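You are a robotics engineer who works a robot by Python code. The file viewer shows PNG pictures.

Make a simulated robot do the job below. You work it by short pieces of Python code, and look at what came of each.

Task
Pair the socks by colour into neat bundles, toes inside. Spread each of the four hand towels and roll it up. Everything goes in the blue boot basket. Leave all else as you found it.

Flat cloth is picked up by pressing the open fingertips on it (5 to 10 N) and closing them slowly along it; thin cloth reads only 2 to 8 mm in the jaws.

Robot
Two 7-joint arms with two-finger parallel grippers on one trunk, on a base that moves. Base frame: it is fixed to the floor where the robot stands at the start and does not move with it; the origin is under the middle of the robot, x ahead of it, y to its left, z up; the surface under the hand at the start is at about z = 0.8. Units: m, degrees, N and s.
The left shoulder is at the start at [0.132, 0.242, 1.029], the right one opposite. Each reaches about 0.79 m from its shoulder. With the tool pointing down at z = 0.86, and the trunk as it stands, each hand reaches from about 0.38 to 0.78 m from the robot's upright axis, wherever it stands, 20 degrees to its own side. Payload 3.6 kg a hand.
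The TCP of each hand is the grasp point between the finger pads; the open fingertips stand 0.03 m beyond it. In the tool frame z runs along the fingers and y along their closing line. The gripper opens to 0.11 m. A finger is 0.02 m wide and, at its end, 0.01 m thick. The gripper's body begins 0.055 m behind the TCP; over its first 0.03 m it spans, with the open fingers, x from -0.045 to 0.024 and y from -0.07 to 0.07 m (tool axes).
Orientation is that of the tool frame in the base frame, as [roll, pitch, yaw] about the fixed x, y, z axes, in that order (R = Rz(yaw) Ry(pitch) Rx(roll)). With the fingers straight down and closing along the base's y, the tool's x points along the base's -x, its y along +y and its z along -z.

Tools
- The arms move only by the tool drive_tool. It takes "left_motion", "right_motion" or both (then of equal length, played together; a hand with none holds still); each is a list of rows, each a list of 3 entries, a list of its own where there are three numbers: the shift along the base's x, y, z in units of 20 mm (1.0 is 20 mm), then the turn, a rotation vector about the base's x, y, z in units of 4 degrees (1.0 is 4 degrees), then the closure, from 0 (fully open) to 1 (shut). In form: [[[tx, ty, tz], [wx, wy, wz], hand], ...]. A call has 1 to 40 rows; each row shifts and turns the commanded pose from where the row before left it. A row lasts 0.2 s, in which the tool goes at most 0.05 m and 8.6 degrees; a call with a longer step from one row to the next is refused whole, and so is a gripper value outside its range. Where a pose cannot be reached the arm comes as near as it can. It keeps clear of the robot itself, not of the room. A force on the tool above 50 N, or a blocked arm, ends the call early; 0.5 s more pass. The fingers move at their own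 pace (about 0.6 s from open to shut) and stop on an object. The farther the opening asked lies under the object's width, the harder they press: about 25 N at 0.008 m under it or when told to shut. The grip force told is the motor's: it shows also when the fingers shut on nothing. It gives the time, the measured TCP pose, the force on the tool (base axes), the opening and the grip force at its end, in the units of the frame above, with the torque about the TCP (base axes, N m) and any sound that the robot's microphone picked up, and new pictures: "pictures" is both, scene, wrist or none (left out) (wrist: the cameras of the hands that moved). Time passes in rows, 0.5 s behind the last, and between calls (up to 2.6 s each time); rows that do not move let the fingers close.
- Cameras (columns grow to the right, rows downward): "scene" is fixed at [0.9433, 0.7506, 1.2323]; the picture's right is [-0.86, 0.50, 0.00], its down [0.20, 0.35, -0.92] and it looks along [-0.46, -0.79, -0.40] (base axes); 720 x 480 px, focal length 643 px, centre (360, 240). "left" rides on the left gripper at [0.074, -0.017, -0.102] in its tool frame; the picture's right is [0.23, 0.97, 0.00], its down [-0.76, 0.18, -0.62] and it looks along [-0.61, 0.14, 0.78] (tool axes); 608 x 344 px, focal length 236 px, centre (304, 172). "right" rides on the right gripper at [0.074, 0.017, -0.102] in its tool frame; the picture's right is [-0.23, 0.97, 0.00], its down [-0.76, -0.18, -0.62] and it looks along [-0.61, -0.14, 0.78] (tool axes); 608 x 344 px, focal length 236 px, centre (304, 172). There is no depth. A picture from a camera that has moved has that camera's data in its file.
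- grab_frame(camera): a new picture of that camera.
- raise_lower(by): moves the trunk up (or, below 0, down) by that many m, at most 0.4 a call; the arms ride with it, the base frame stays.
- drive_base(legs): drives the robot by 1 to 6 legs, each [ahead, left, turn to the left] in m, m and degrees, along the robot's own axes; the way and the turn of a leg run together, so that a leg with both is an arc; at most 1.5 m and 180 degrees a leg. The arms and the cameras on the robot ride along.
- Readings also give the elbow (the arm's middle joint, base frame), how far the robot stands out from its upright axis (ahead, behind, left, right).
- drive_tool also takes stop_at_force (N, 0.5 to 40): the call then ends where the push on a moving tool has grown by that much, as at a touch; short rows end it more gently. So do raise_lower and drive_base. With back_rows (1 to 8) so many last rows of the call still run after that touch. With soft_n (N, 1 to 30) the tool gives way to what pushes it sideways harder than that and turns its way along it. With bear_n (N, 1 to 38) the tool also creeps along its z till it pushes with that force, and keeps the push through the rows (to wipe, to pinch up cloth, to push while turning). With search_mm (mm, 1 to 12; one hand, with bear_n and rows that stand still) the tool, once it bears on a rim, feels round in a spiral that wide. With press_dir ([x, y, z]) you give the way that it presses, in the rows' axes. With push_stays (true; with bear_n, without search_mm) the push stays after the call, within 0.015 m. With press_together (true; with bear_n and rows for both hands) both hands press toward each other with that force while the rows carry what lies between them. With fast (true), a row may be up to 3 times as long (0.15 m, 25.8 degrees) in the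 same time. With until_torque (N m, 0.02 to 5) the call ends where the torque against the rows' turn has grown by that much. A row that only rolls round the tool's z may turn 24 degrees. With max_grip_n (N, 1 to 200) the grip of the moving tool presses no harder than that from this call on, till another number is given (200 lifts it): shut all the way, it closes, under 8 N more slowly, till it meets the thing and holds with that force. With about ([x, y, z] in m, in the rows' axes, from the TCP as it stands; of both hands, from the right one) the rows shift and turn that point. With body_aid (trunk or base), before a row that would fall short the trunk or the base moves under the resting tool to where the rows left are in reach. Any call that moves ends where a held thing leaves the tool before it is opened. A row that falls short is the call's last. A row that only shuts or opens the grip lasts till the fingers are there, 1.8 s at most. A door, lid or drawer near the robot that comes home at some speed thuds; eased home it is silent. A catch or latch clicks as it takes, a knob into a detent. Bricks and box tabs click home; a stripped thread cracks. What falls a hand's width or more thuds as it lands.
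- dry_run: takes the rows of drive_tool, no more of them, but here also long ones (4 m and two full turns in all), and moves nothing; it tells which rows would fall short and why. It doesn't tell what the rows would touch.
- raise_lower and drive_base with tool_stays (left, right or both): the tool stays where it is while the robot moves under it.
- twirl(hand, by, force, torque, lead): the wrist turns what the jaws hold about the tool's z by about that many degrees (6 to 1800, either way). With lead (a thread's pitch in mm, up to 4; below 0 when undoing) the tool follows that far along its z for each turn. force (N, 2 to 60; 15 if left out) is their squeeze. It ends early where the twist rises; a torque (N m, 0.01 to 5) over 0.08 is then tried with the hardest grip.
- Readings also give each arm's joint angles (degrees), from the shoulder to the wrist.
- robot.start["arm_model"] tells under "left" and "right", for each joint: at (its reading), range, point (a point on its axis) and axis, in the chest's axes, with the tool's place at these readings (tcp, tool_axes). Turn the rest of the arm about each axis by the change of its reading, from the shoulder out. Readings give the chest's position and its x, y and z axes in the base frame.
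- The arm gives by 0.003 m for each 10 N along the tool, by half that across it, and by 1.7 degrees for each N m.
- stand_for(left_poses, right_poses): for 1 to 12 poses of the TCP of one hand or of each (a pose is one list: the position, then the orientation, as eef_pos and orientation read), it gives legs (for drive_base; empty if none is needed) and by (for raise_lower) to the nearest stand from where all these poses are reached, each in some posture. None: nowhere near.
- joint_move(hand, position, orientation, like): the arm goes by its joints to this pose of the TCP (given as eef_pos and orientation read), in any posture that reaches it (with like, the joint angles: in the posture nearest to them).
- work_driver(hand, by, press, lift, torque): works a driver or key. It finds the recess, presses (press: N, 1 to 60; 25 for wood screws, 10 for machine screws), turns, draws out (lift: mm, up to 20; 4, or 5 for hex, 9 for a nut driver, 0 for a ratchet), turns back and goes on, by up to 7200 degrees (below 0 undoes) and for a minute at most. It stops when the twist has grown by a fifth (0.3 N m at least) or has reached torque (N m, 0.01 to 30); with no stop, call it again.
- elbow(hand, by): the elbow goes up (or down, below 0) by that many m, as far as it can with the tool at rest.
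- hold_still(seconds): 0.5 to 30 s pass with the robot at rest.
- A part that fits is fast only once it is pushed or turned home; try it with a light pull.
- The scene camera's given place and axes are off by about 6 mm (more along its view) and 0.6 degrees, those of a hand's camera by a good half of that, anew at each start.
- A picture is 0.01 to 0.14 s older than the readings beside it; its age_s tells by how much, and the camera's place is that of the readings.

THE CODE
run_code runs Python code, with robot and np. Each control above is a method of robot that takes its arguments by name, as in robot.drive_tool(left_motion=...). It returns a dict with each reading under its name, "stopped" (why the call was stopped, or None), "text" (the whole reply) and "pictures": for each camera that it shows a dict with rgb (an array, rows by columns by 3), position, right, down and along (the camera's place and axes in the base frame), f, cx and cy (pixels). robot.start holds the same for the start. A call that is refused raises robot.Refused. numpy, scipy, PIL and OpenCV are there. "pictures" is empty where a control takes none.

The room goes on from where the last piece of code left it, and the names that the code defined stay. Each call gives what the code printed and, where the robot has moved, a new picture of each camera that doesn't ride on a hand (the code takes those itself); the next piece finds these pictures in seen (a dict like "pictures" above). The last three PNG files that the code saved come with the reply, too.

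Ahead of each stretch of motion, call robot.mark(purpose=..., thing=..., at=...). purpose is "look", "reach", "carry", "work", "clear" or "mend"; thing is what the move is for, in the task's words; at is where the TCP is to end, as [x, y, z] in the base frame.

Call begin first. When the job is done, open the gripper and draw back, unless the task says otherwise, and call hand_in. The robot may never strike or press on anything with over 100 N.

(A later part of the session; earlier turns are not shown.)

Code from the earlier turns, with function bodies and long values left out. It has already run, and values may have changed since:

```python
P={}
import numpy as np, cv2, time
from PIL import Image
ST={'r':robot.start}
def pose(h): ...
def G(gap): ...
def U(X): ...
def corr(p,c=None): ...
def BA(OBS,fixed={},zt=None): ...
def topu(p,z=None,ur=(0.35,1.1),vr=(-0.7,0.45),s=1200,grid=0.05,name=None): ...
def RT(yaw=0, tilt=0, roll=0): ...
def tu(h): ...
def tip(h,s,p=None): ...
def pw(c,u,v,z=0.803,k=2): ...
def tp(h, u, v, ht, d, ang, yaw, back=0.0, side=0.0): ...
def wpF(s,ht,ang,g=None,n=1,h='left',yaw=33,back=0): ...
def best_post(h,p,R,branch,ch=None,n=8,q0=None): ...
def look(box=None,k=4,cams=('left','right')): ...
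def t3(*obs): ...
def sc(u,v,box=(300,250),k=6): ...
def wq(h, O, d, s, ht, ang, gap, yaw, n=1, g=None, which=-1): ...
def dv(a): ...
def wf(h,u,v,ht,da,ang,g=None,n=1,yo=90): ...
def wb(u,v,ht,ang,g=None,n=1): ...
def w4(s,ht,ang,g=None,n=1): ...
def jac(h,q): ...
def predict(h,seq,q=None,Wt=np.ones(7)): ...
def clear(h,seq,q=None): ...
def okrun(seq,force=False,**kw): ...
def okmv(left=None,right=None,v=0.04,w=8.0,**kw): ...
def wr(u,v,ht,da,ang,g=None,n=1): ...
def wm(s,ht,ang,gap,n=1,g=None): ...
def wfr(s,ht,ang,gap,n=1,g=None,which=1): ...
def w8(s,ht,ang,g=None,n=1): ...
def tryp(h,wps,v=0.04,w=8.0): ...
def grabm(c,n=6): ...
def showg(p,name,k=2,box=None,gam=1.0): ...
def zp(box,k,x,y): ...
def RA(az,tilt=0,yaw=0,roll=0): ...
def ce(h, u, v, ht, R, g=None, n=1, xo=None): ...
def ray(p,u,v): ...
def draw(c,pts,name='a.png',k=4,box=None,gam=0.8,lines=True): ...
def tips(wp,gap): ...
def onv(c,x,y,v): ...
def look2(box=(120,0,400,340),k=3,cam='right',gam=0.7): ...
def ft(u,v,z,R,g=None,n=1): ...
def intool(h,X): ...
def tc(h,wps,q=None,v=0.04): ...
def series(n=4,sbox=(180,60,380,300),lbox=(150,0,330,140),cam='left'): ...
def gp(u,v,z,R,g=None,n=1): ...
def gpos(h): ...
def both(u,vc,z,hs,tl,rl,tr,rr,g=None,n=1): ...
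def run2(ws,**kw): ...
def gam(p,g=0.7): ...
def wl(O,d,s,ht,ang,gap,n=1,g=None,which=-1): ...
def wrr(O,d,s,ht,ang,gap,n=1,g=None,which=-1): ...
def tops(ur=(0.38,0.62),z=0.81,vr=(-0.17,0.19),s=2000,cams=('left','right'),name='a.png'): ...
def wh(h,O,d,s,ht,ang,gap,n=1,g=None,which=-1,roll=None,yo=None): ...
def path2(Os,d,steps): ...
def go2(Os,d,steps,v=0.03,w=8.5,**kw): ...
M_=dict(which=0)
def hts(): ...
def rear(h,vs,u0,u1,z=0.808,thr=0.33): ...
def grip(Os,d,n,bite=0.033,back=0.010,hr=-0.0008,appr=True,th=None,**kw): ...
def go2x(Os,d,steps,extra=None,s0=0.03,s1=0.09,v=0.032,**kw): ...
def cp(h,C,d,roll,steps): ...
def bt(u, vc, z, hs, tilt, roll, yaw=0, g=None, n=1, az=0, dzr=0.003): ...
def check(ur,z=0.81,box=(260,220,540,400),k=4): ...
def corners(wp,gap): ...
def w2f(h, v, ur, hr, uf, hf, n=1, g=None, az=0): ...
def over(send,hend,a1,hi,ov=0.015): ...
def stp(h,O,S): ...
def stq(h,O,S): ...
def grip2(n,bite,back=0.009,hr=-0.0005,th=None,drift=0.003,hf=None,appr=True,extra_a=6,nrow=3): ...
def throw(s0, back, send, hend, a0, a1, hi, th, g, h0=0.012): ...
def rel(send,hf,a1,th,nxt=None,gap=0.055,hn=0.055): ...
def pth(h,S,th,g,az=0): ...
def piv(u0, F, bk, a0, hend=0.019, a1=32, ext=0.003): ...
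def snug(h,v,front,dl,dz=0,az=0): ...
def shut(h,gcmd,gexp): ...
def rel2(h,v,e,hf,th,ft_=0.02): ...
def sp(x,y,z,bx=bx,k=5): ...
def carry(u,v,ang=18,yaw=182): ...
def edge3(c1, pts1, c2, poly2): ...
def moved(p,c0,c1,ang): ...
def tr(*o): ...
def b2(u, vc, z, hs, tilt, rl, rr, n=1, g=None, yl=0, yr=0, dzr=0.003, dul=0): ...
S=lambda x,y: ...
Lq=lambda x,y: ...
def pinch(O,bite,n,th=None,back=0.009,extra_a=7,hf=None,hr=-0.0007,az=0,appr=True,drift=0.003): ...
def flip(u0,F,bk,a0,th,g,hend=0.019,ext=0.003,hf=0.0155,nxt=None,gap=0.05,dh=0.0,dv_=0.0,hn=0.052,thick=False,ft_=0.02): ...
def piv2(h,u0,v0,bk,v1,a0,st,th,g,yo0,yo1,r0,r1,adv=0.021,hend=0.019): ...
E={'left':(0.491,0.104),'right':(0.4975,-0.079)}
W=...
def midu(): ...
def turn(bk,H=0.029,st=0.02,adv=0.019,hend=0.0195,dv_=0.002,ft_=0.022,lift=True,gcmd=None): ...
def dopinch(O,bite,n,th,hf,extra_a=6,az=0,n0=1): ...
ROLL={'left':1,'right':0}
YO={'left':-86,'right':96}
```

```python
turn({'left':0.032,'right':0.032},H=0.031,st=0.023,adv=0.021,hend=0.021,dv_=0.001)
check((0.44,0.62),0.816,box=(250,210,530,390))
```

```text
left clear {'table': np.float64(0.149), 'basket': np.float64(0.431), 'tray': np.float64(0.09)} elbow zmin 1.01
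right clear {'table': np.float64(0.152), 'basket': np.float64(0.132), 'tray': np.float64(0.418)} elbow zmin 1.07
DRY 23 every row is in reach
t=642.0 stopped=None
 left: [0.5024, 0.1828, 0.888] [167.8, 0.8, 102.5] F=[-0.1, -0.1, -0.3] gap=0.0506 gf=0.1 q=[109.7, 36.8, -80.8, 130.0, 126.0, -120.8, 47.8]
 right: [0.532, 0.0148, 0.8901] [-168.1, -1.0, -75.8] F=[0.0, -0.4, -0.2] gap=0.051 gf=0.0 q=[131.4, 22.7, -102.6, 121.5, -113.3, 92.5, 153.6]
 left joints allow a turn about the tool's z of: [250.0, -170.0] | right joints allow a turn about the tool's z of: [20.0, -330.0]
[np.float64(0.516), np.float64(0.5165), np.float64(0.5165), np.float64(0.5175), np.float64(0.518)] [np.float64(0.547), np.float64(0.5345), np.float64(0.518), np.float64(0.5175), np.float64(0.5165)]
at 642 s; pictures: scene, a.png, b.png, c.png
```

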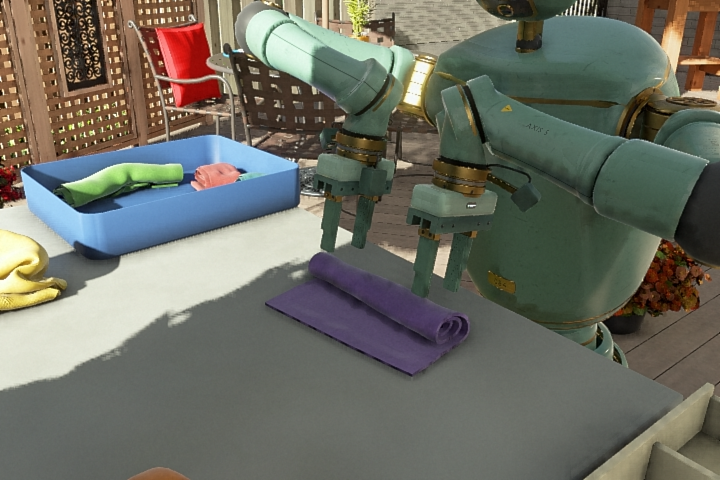

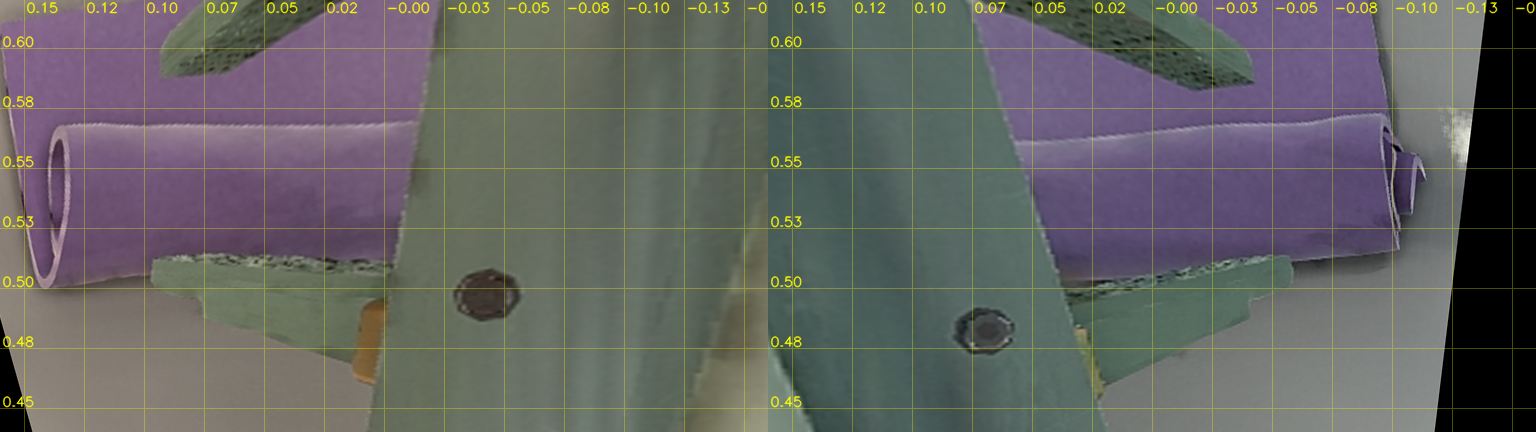

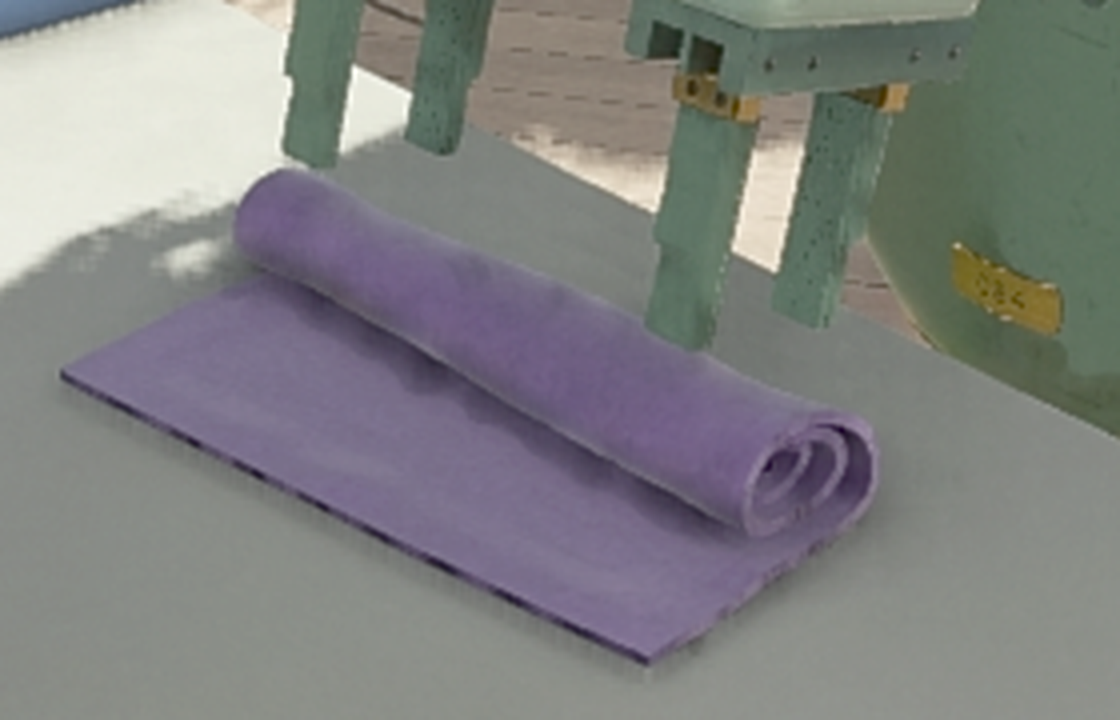

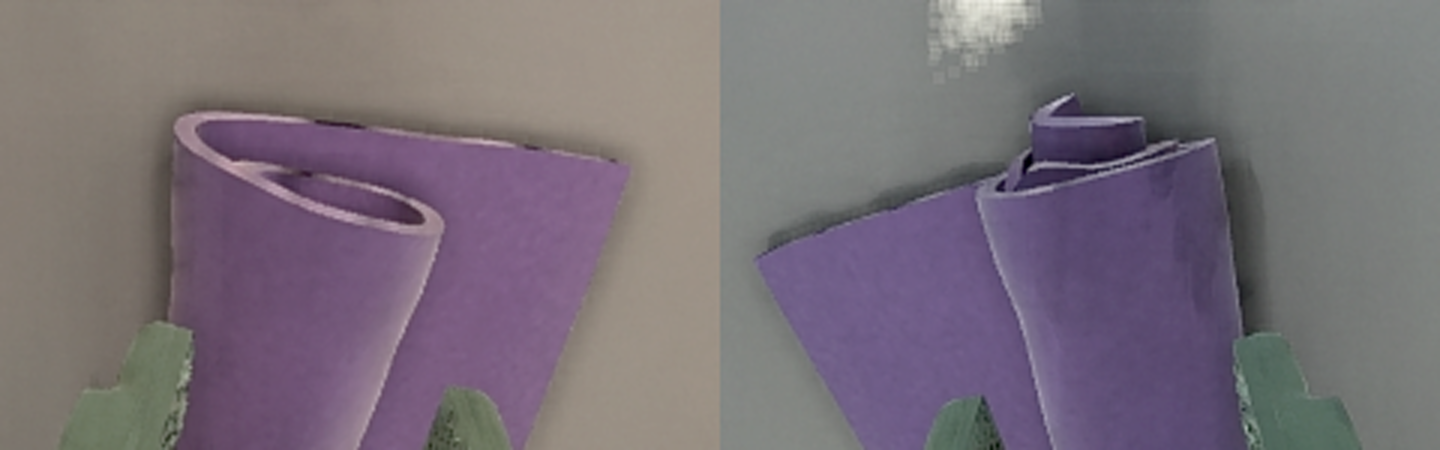

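```python
print(pw('scene',250+62/4,210+372/4,0.803,1),pw('scene',250+650/4,210+658/4,0.803,1))
VV={'left':0.104,'right':-0.064}; ROLL={'left':0,'right':0}; YO={'left':-86,'right':96}
gs=dopinch({'left':0.5035,'right':0.5125},{'left':0.050,'right':0.043},5,0.018,0.0138)
check((0.47,0.66),0.815,box=(230,220,510,400))
```

```text
[ 0.65666746 -0.07984798  0.803     ] [0.61380968 0.16819272 0.803     ]
left clear {'table': np.float64(0.132), 'basket': np.float64(0.435), 'tray': np.float64(0.071)} elbow zmin 0.991
right clear {'table': np.float64(0.158), 'basket': np.float64(0.152), 'tray': np.float64(0.416)} elbow zmin 1.113
DRY 11 every row is in reach
t=645.0 stopped=None
 left: [0.5089, 0.1813, 0.8422] [160.1, 1.4, 102.1] F=[-0.7, -3.9, 5.2] gap=0.0166 gf=20.7 q=[101.8, 36.7, -84.3, 134.0, 108.0, -119.7, 49.6]
 right: [0.5354, 0.0164, 0.8451] [-158.3, -2.2, -75.5] F=[-1.4, 1.6, 4.7] gap=0.0174 gf=20.1 q=[128.1, 20.0, -109.0, 127.1, -130.6, 89.9, 166.1]
 left joints allow a turn about the tool's z of: [240.0, -120.0] | right joints allow a turn about the tool's z of: [30.0, -360.0]
left rear [0.5327 0.1026 0.0102] front [0.5483 0.1036 0.0158]
right rear [ 0.5349 -0.0647  0.01  ] front [ 0.551  -0.0628  0.0165]
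[np.float64(0.5385), np.float64(0.5455), None, None, np.float64(0.545)] [np.float64(0.5495), np.float64(0.542), np.float64(0.534), np.float64(0.5365), np.float64(0.541)]
at 645 s; pictures: scene, a.png, b.png, c.png
```

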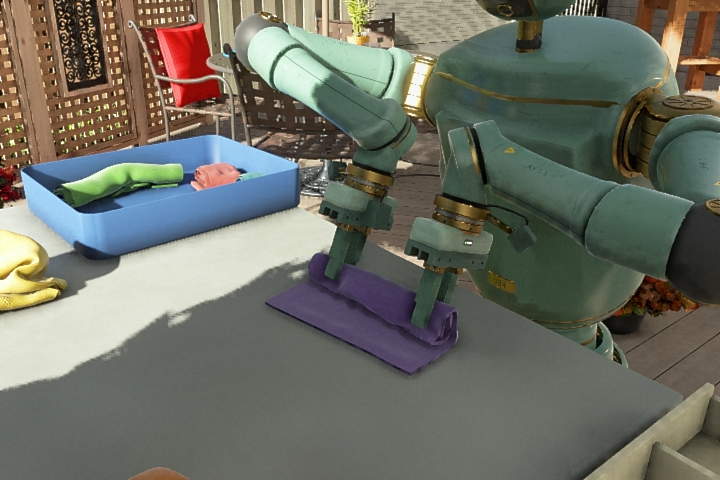

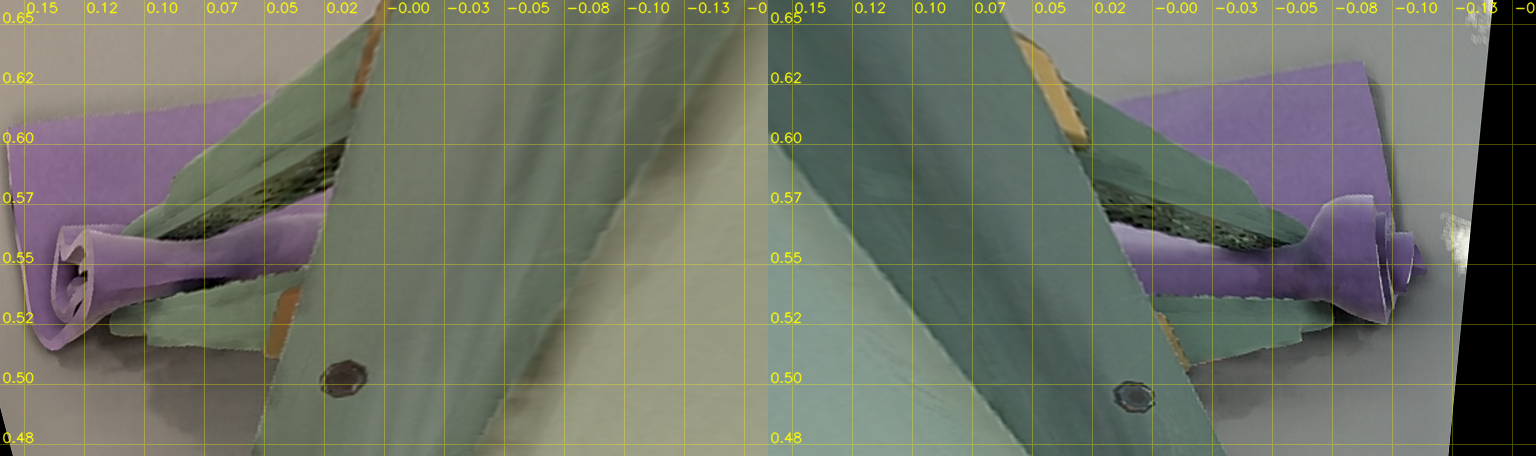

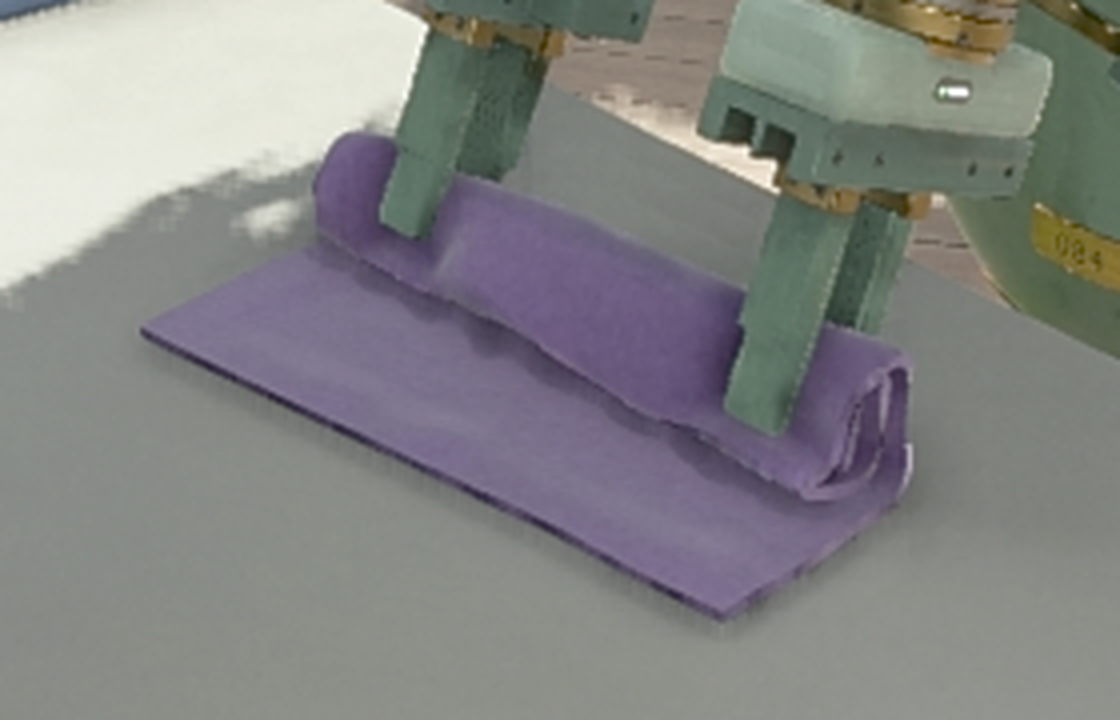

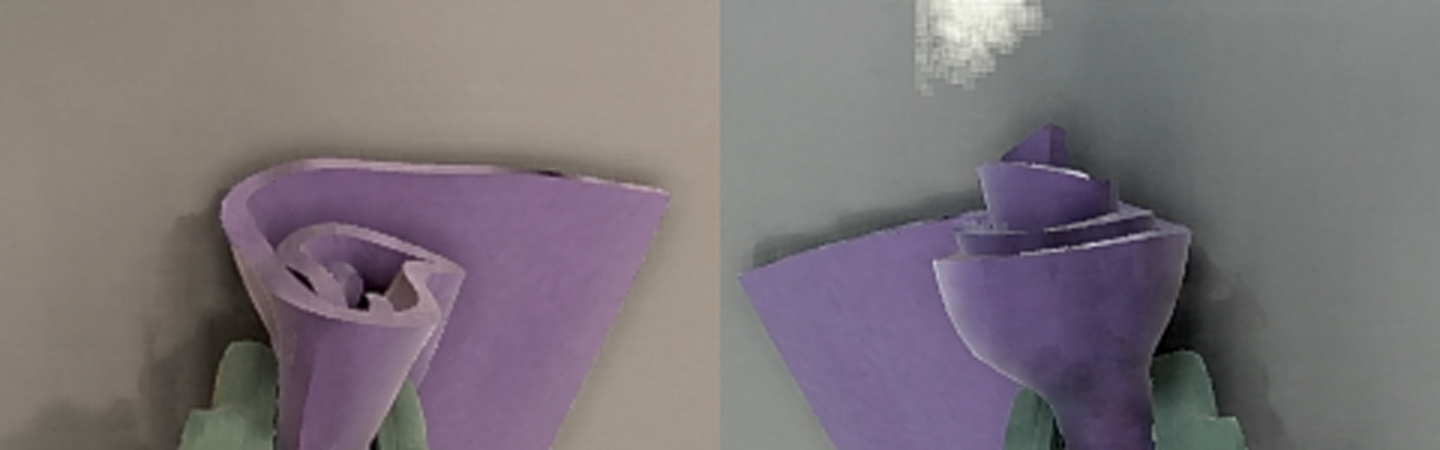

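```python
def turn(bk,H=0.029,st=0.02,adv=0.019,hend=0.0195,dv_=0.002,ft_=0.022,lift=True,gcmd=None):
    M=midu(); W={}; D=lambda x,h: x[h] if isinstance(x,dict) else x
    for h,(u0,v0,a0,th) in M.items():
        b=D(bk,h); ad=D(adv,h); f=D(ft_,h); HH=D(H,h)
        W[h]=piv2(h,u0,v0,b,v0+dv_,a0,D(st,h),th,G(gcmd or max(th-0.009,0.002)),YO[h],YO[h],ROLL[h],0 if h=='left' else ROLL[h],ad,hend)
        e=u0-b+ad; v=v0+dv_; ROLL[h]=0; d=th-0.012
        W[h]+=[w2f(h,v,e-0.003-0.4*d,HH-0.003,e+0.024+0.6*d+max(0,HH-0.029)*1.2,0.0085,2),w2f(h,v+0.001,e+0.008,HH+0.0005,e+0.046+d,0.010,2),w2f(h,v+0.002,e+f,HH,e+f+0.044+d,0.012,2)]
        if lift: W[h]+=[w2f(h,v+0.002,e+f+0.004,HH+0.015,e+f+0.052,HH+0.007,1)]+path2({h:(0,v+0.003)},dv(0),[(e+0.024,HH+0.028,-12,0.052,3,M_)])[h]
    okmv(left=W['left'],right=W['right'],v=0.03,w=8.5)
turn({'left':0.02,'right':0.016},H=0.033,st=0.025,adv={'left':0.019,'right':0.027},hend=0.023,dv_=0.005,ft_={'left':0.022,'right':0.03},lift=False)
hts()
check((0.48,0.67),0.816,box=(230,220,510,400))
```

```text
left clear {'table': np.float64(0.137), 'basket': np.float64(0.433), 'tray': np.float64(0.082)} elbow zmin 1.002
right clear {'table': np.float64(0.154), 'basket': np.float64(0.141), 'tray': np.float64(0.41)} elbow zmin 1.073
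DRY 18 every row is in reach
t=649.1 stopped=None
 left: [0.5744, 0.1993, 0.8512] [-159.8, -1.7, 102.3] F=[-0.5, 0.0, 0.2] gap=0.0517 gf=0.1 q=[111.7, 27.4, -93.8, 87.9, 152.0, -121.1, 17.2]
 right: [0.6213, 0.0366, 0.8552] [159.9, 1.7, -75.7] F=[-1.5, 0.8, 0.1] gap=0.0529 gf=0.2 q=[121.1, 9.7, -109.2, 71.7, -90.8, 109.0, 104.8]
 left joints allow a turn about the tool's z of: [220.0, -180.0] | right joints allow a turn about the tool's z of: [60.0, -270.0]
left rear [0.5632 0.1095 0.031 ] front [0.6115 0.1132 0.0131]
right rear [ 0.5848 -0.0596  0.0321] front [ 0.6341 -0.0542  0.014 ]
[np.float64(0.5735), np.float64(0.5755), np.float64(0.5735), np.float64(0.557), np.float64(0.561)] [None, np.float64(0.5805), np.float64(0.5765), np.float64(0.596), np.float64(0.5725)]
at 649 s; pictures: scene, a.png, b.png, c.png
```

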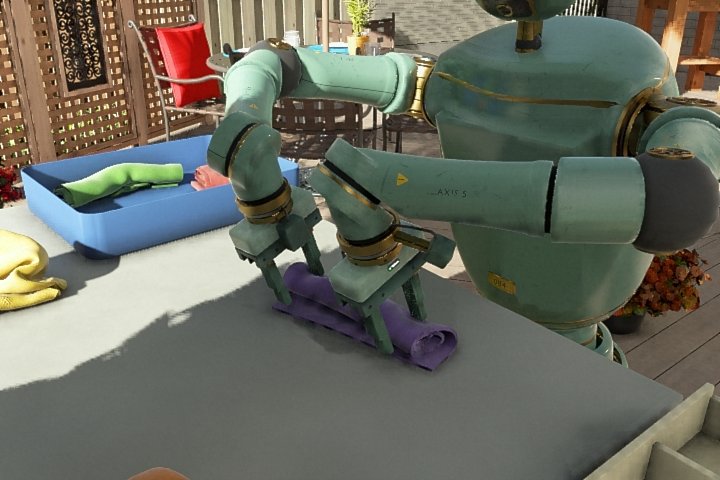

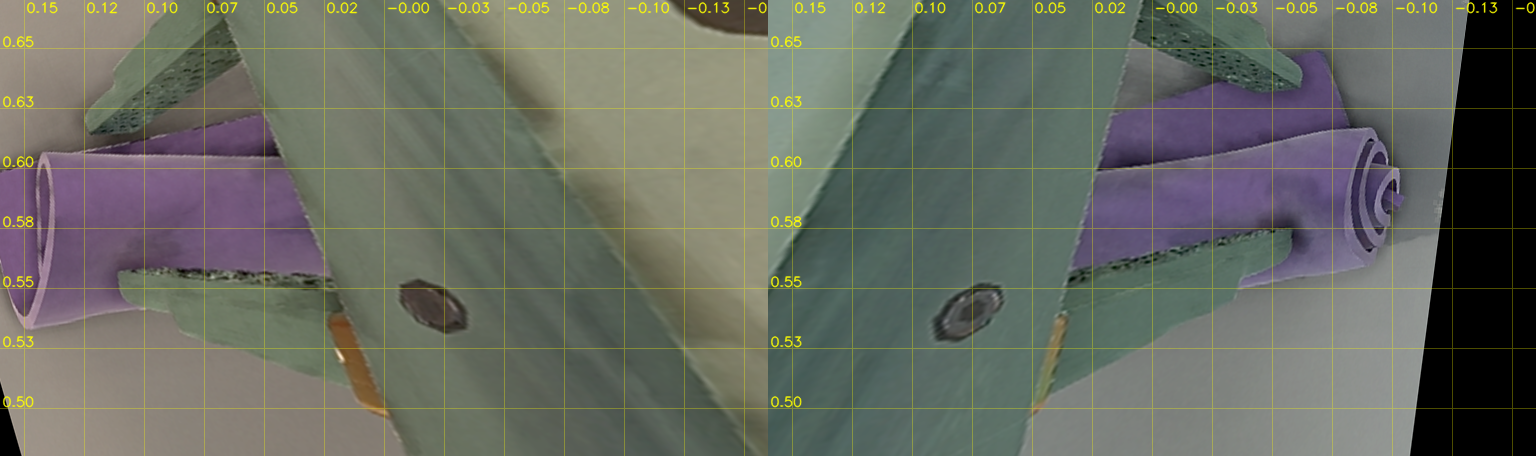

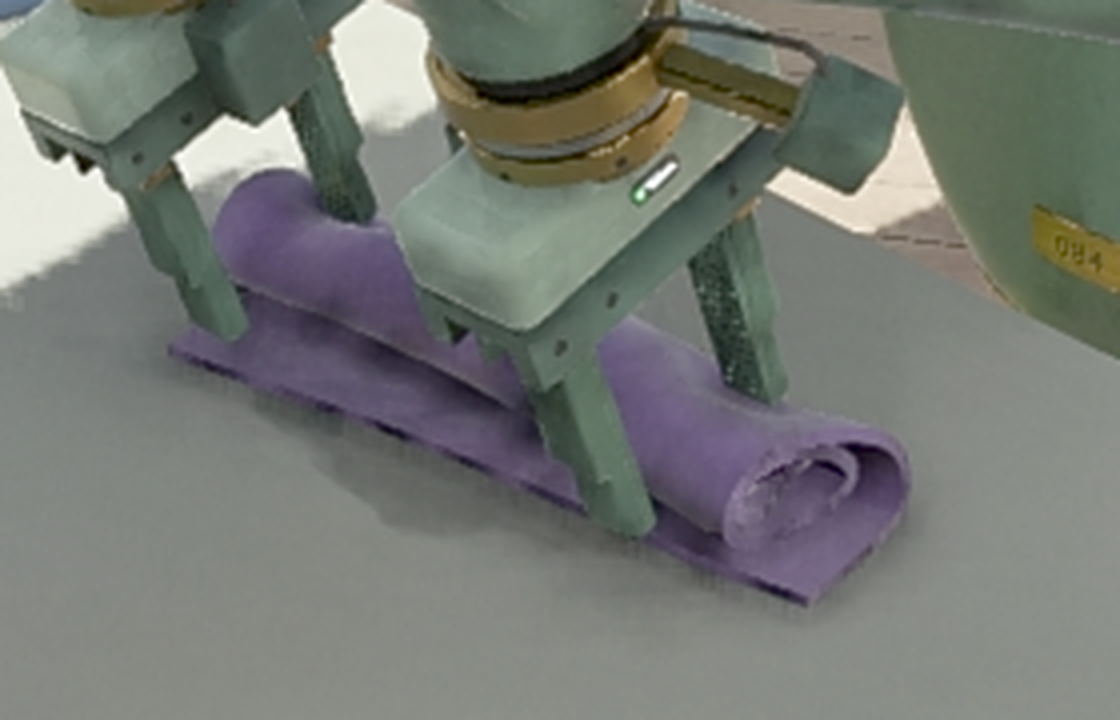

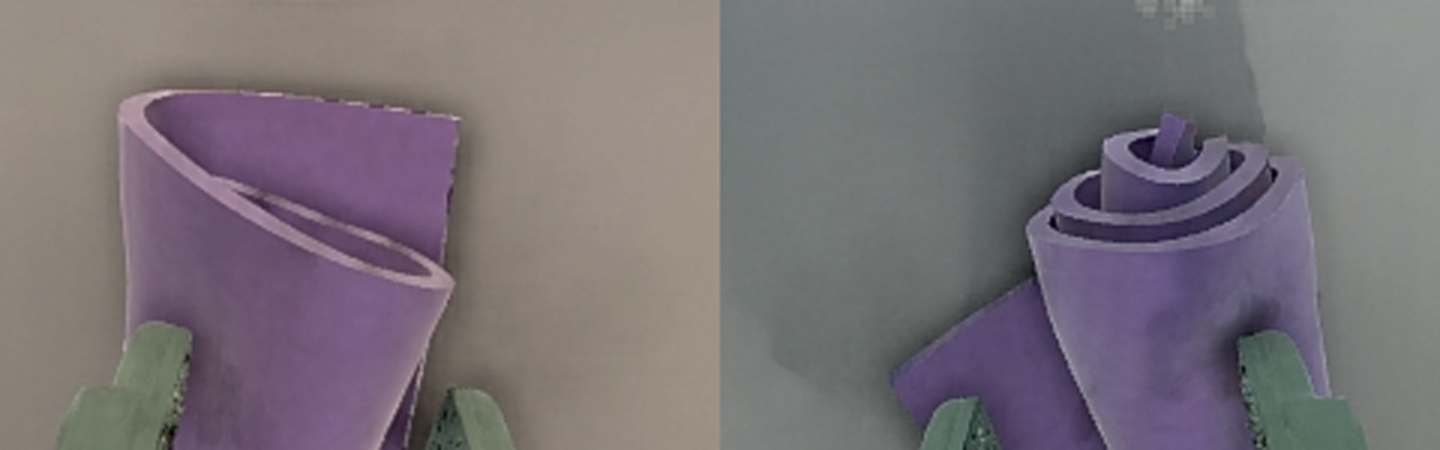

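```python
hts()
Wl=[w2f('left',0.111,0.575,0.032,0.625,0.014,2),w2f('left',0.112,0.587,0.032,0.637,0.016,2),w2f('left',0.113,0.59,0.052,0.645,0.044,1),ft(0.60,0.17,0.90,RT(-86,0,-6),G(0.05),3),ft(0.575,0.225,0.95,RT(-86,8,-8),G(0.045),3)]
Wr=[w2f('right',-0.056,0.607,0.032,0.657,0.014,2),w2f('right',-0.053,0.628,0.030,0.678,0.016,2),w2f('right',-0.052,0.631,0.052,0.688,0.044,1),ft(0.625,-0.015,0.878,RT(97,-2,0),G(0.08),3),ft(0.602,0.036,0.875,RT(98,0,0),G(0.095),3)]
robot.mark(purpose='work',thing='purple hand towel, roll up the last of it',at=list(Wr[1][0]))
okmv(left=Wl,right=Wr,v=0.03,w=8.5)
for c in ['scene','left','right']: P[c]=grabm(c,2)
showg(P['scene'],'b.png',4,(220,220,500,400),0.65)
Image.fromarray(np.hstack([topu(gam(P[c]),0.818,(0.50,0.70),(-0.14,0.22),2000,0.025) for c in ('left','right')])).save('a.png')
Image.fromarray(topu(gam(P['scene']),0.803,(0.48,0.72),(-0.14,0.22),2400,0.025)).save('c.png')
```

```text
left rear [0.5632 0.1095 0.031 ] front [0.6115 0.1132 0.0131]
right rear [ 0.5848 -0.0596  0.0321] front [ 0.6341 -0.0542  0.014 ]
left clear {'table': np.float64(0.173), 'basket': np.float64(0.446), 'tray': np.float64(0.124)} elbow zmin 1.039
right clear {'table': np.float64(0.176), 'basket': np.float64(0.151), 'tray': np.float64(0.361)} elbow zmin 1.085
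DRY 11 every row is in reach
t=651.7 stopped=None
 left: [0.5304, 0.3124, 0.9789] [172.5, 8.6, 102.6] F=[-0.1, -0.4, -0.5] gap=0.0462 gf=0.1 q=[123.0, 59.0, -80.1, 116.4, 143.2, -117.2, 14.1]
 right: [0.5902, 0.1255, 0.904] [-179.9, 0.1, -73.5] F=[-0.4, 0.1, 0.1] gap=0.0949 gf=0.0 q=[128.0, 1.4, -102.6, 80.3, -98.8, 98.3, 126.9]
 left joints allow a turn about the tool's z of: [220.0, -180.0] | right joints allow a turn about the tool's z of: [40.0, -300.0]
at 652 s; pictures: scene, b.png, a.png, c.png
```

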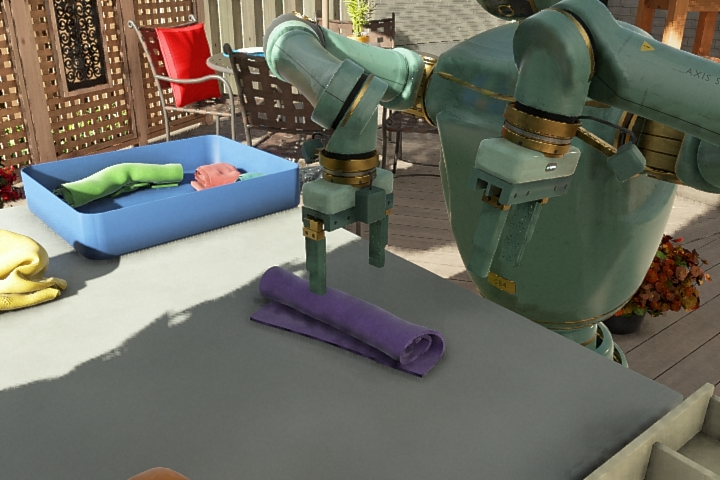

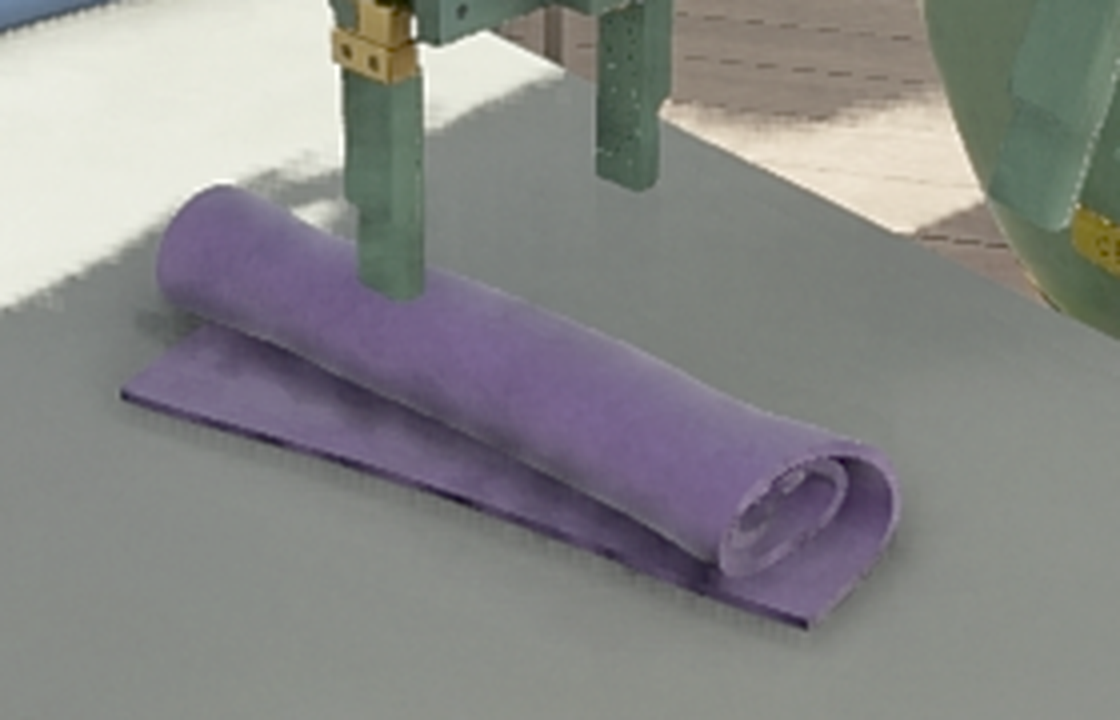

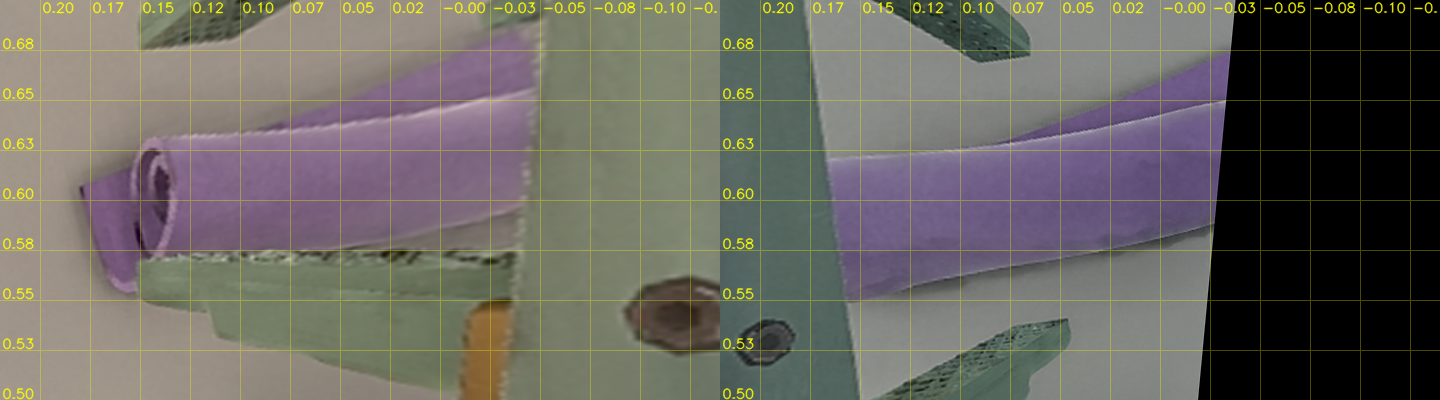

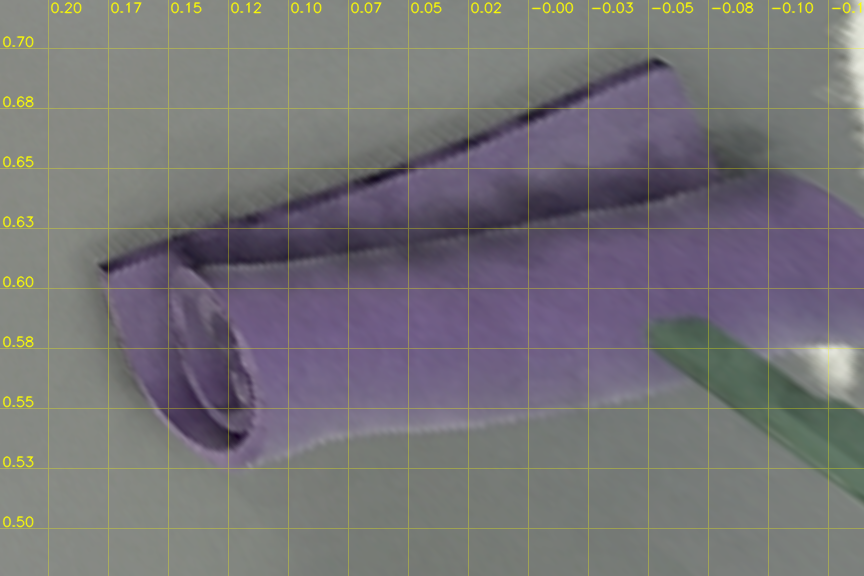

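```python
ROLL={'left':0,'right':0}; YO={'left':-89,'right':92}
Wl=[ft(0.578,0.17,0.90,RT(-83,10,-3),G(0.055),2)]+path2({'left':(0.556,0.108)},dv(9),[(0.024,0.060,-13,0.062,3,M_)])['left']
Wr=[ft(0.607,0.0,0.872,RT(100,6,0),G(0.075),2)]+path2({'right':(0.591,-0.05)},dv(11),[(0.02,0.060,-13,0.058,3,M_)])['right']
robot.mark(purpose='work',thing='purple hand towel, last half turn',at=list(Wr[-1][0]))
okmv(left=Wl,right=Wr,v=0.03,w=8.5)
for c in ['scene','left','right']: P[c]=grabm(c,2)
tops((0.52,0.72),0.818,(-0.12,0.20),2400)
showg(P['scene'],'b.png',4,(220,220,500,400),0.65)
```

```text
left clear {'table': np.float64(0.194), 'basket': np.float64(0.455), 'tray': np.float64(0.142)} elbow zmin 1.069
right clear {'table': np.float64(0.218), 'basket': np.float64(0.16), 'tray': np.float64(0.37)} elbow zmin 1.126
DRY 6 every row is in reach
t=653.4 stopped=None
 left: [0.5496, 0.1954, 0.8908] [166.9, 0.2, 108.7] F=[0.0, 0.2, -0.5] gap=0.0622 gf=0.1 q=[118.2, 35.8, -90.9, 120.0, 122.1, -111.0, 40.5]
 right: [0.604, 0.0433, 0.8937] [-167.2, -0.6, -68.2] F=[0.0, 0.1, 0.1] gap=0.058 gf=0.2 q=[130.1, 19.2, -105.0, 104.7, -110.2, 87.9, 134.7]
 left joints allow a turn about the tool's z of: [240.0, -170.0] | right joints allow a turn about the tool's z of: [70.0, -310.0]
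at 653 s; pictures: scene, a.png, b.png
```

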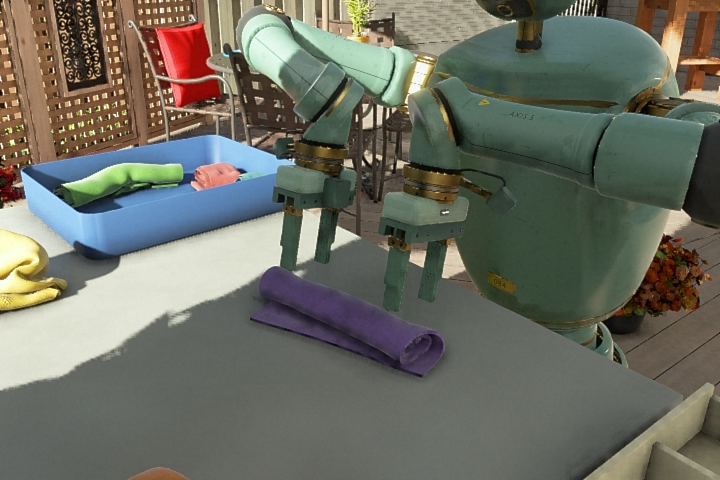

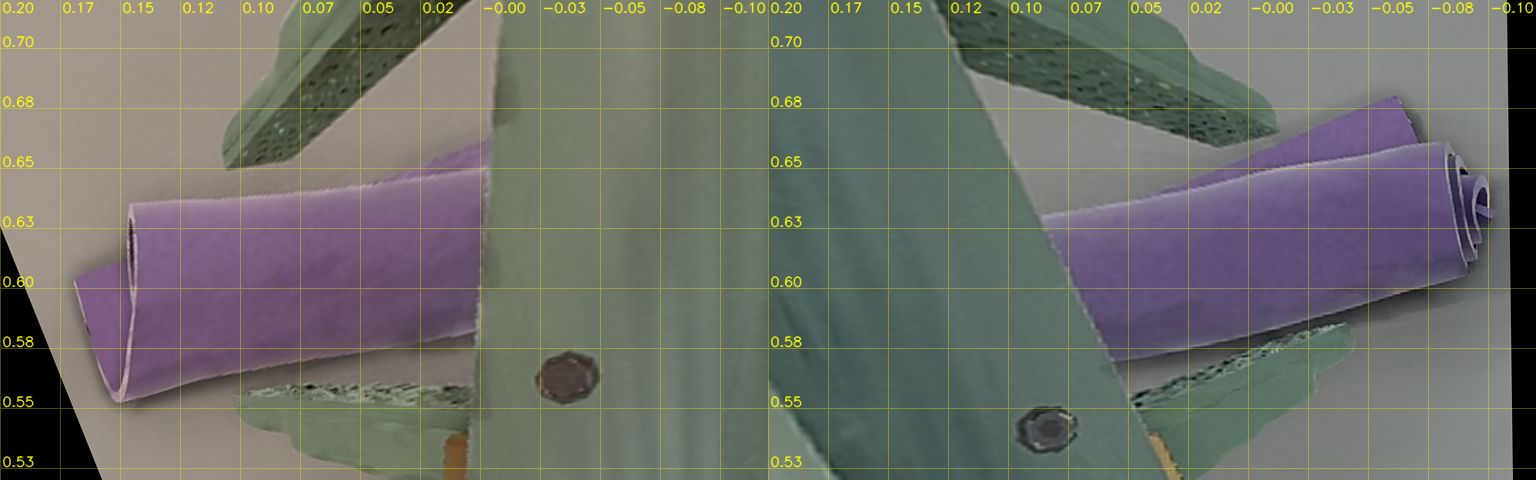

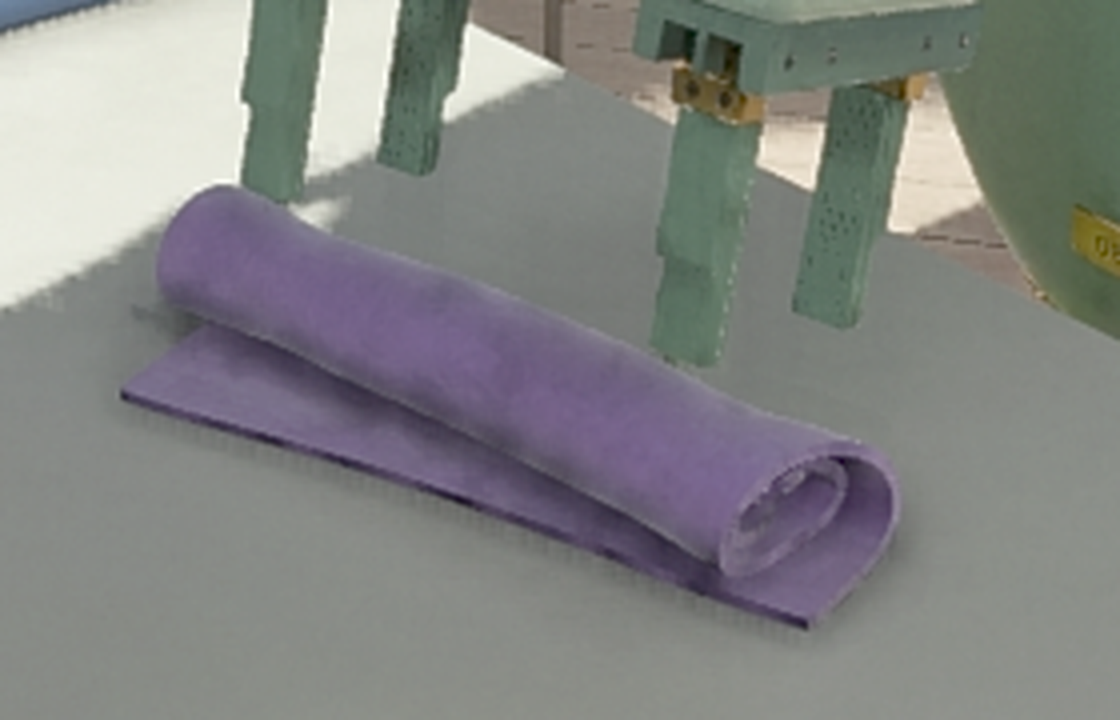

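```python
Image.fromarray(np.hstack([topu(gam(P['left']),0.803,(0.53,0.67),(0.08,0.22),4000,0.01),topu(gam(P['left']),0.82,(0.53,0.67),(0.08,0.22),4000,0.01)])).save('a.png')
showg(P['left'],'b.png',4,(200,0,440,180),0.7)
```

```text
at 653 s; pictures: a.png, b.png
```

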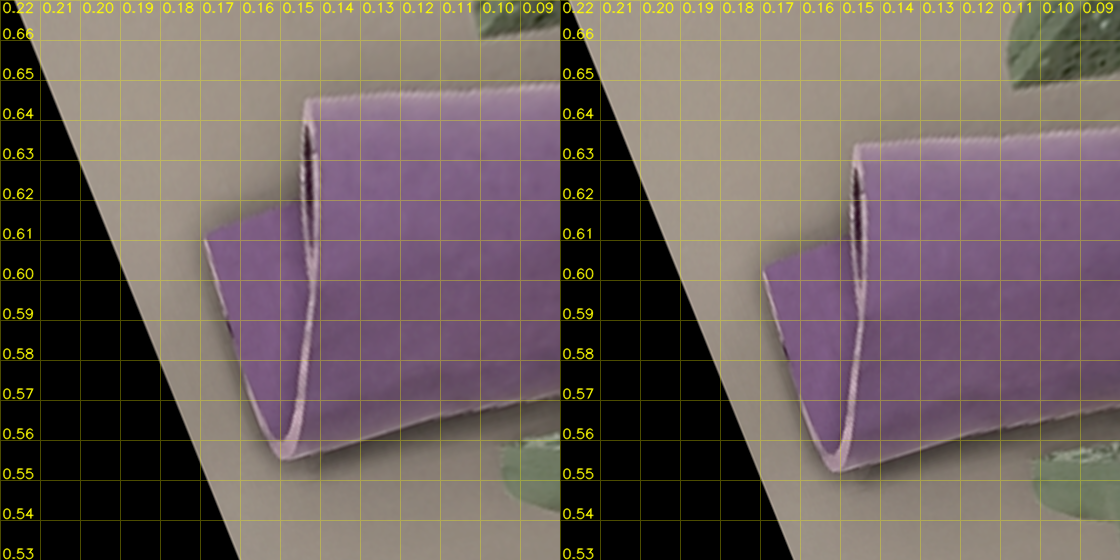

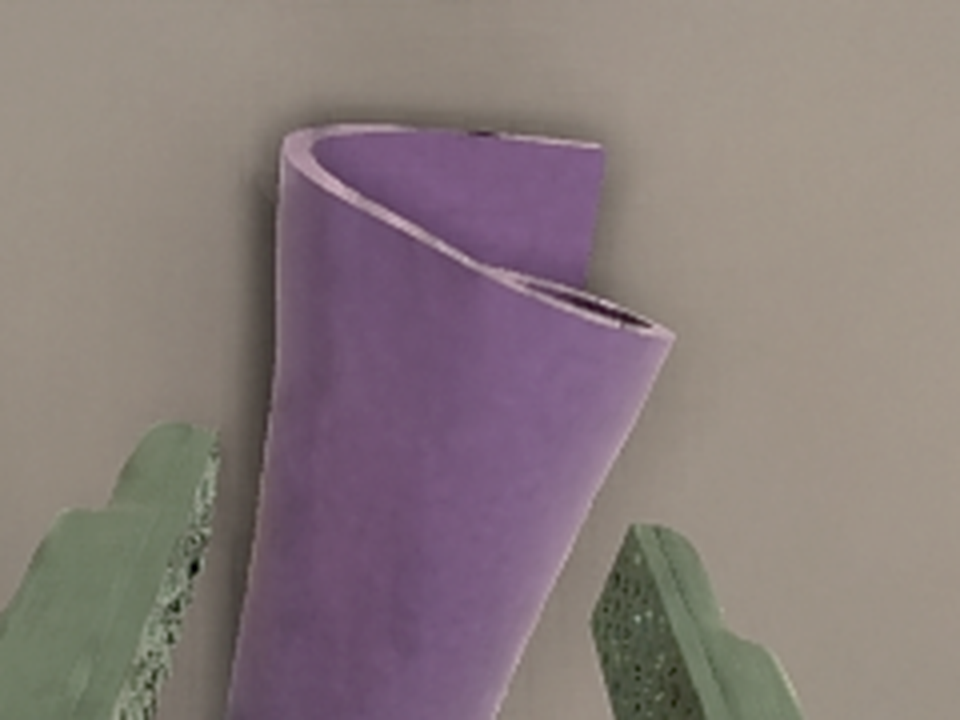

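```python
def tp(h,u,v,ht,n,yo,roll,g=1.0,ang=0): return wh(h,(0,v),dv(0),u,ht,ang,0.0,n,g,0,roll=roll,yo=yo)
Wl=[tp('left',0.595,0.156,0.045,3,-86,0),tp('left',0.601,0.158,0.012,2,-86,1),tp('left',0.601,0.158,0.0002,2,-86,1),tp('left',0.641,0.158,0.0002,6,-86,1)]
Rr=RT(99,0,12)
Wr=[ft(0.607,0.02,0.865,Rr,G(0.094),3),ft(0.595,0.048,0.835,Rr,G(0.094),2),ft(0.593,0.048,0.817,Rr,G(0.094),2),ft(0.593,0.048,0.817,Rr,G(0.094),6)]
robot.mark(purpose='work',thing='purple hand towel, draw the outer wrap snug',at=list(Wl[-1][0]))
okmv(left=Wl,right=Wr,v=0.03,w=8.5)
hts()
for c in ['scene','left','right']: P[c]=grabm(c,2)
tops((0.52,0.72),0.815,(-0.12,0.20),2400)
showg(P['scene'],'b.png',4,(220,220,500,400),0.65)
```

```text
left clear {'table': np.float64(0.158), 'basket': np.float64(0.47), 'tray': np.float64(0.097)} elbow zmin 1.017
right clear {'table': np.float64(0.172), 'basket': np.float64(0.145), 'tray': np.float64(0.36)} elbow zmin 1.07
DRY 13 every row is in reach
t=656.5 stopped=None
 left: [0.6097, 0.2512, 0.8322] [-179.9, -0.8, 102.6] F=[-1.3, -0.4, 2.6] gap=0.0 gf=19.3 q=[106.1, 36.7, -87.0, 97.3, 125.0, -113.0, 11.9]
 right: [0.5793, 0.1306, 0.8466] [-177.9, 11.9, -72.4] F=[-0.3, 0.1, 0.0] gap=0.0939 gf=0.0 q=[117.4, 8.8, -99.4, 90.4, -103.2, 83.0, 136.9]
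 left joints allow a turn about the tool's z of: [210.0, -190.0] | right joints allow a turn about the tool's z of: [60.0, -310.0]
left rear [0.6403 0.1576 0.0012] front [0.6403 0.1576 0.0012]
right rear [0.546  0.0418 0.0116] front [0.6388 0.0558 0.0149]
at 656 s; pictures: scene, a.png, b.png
```

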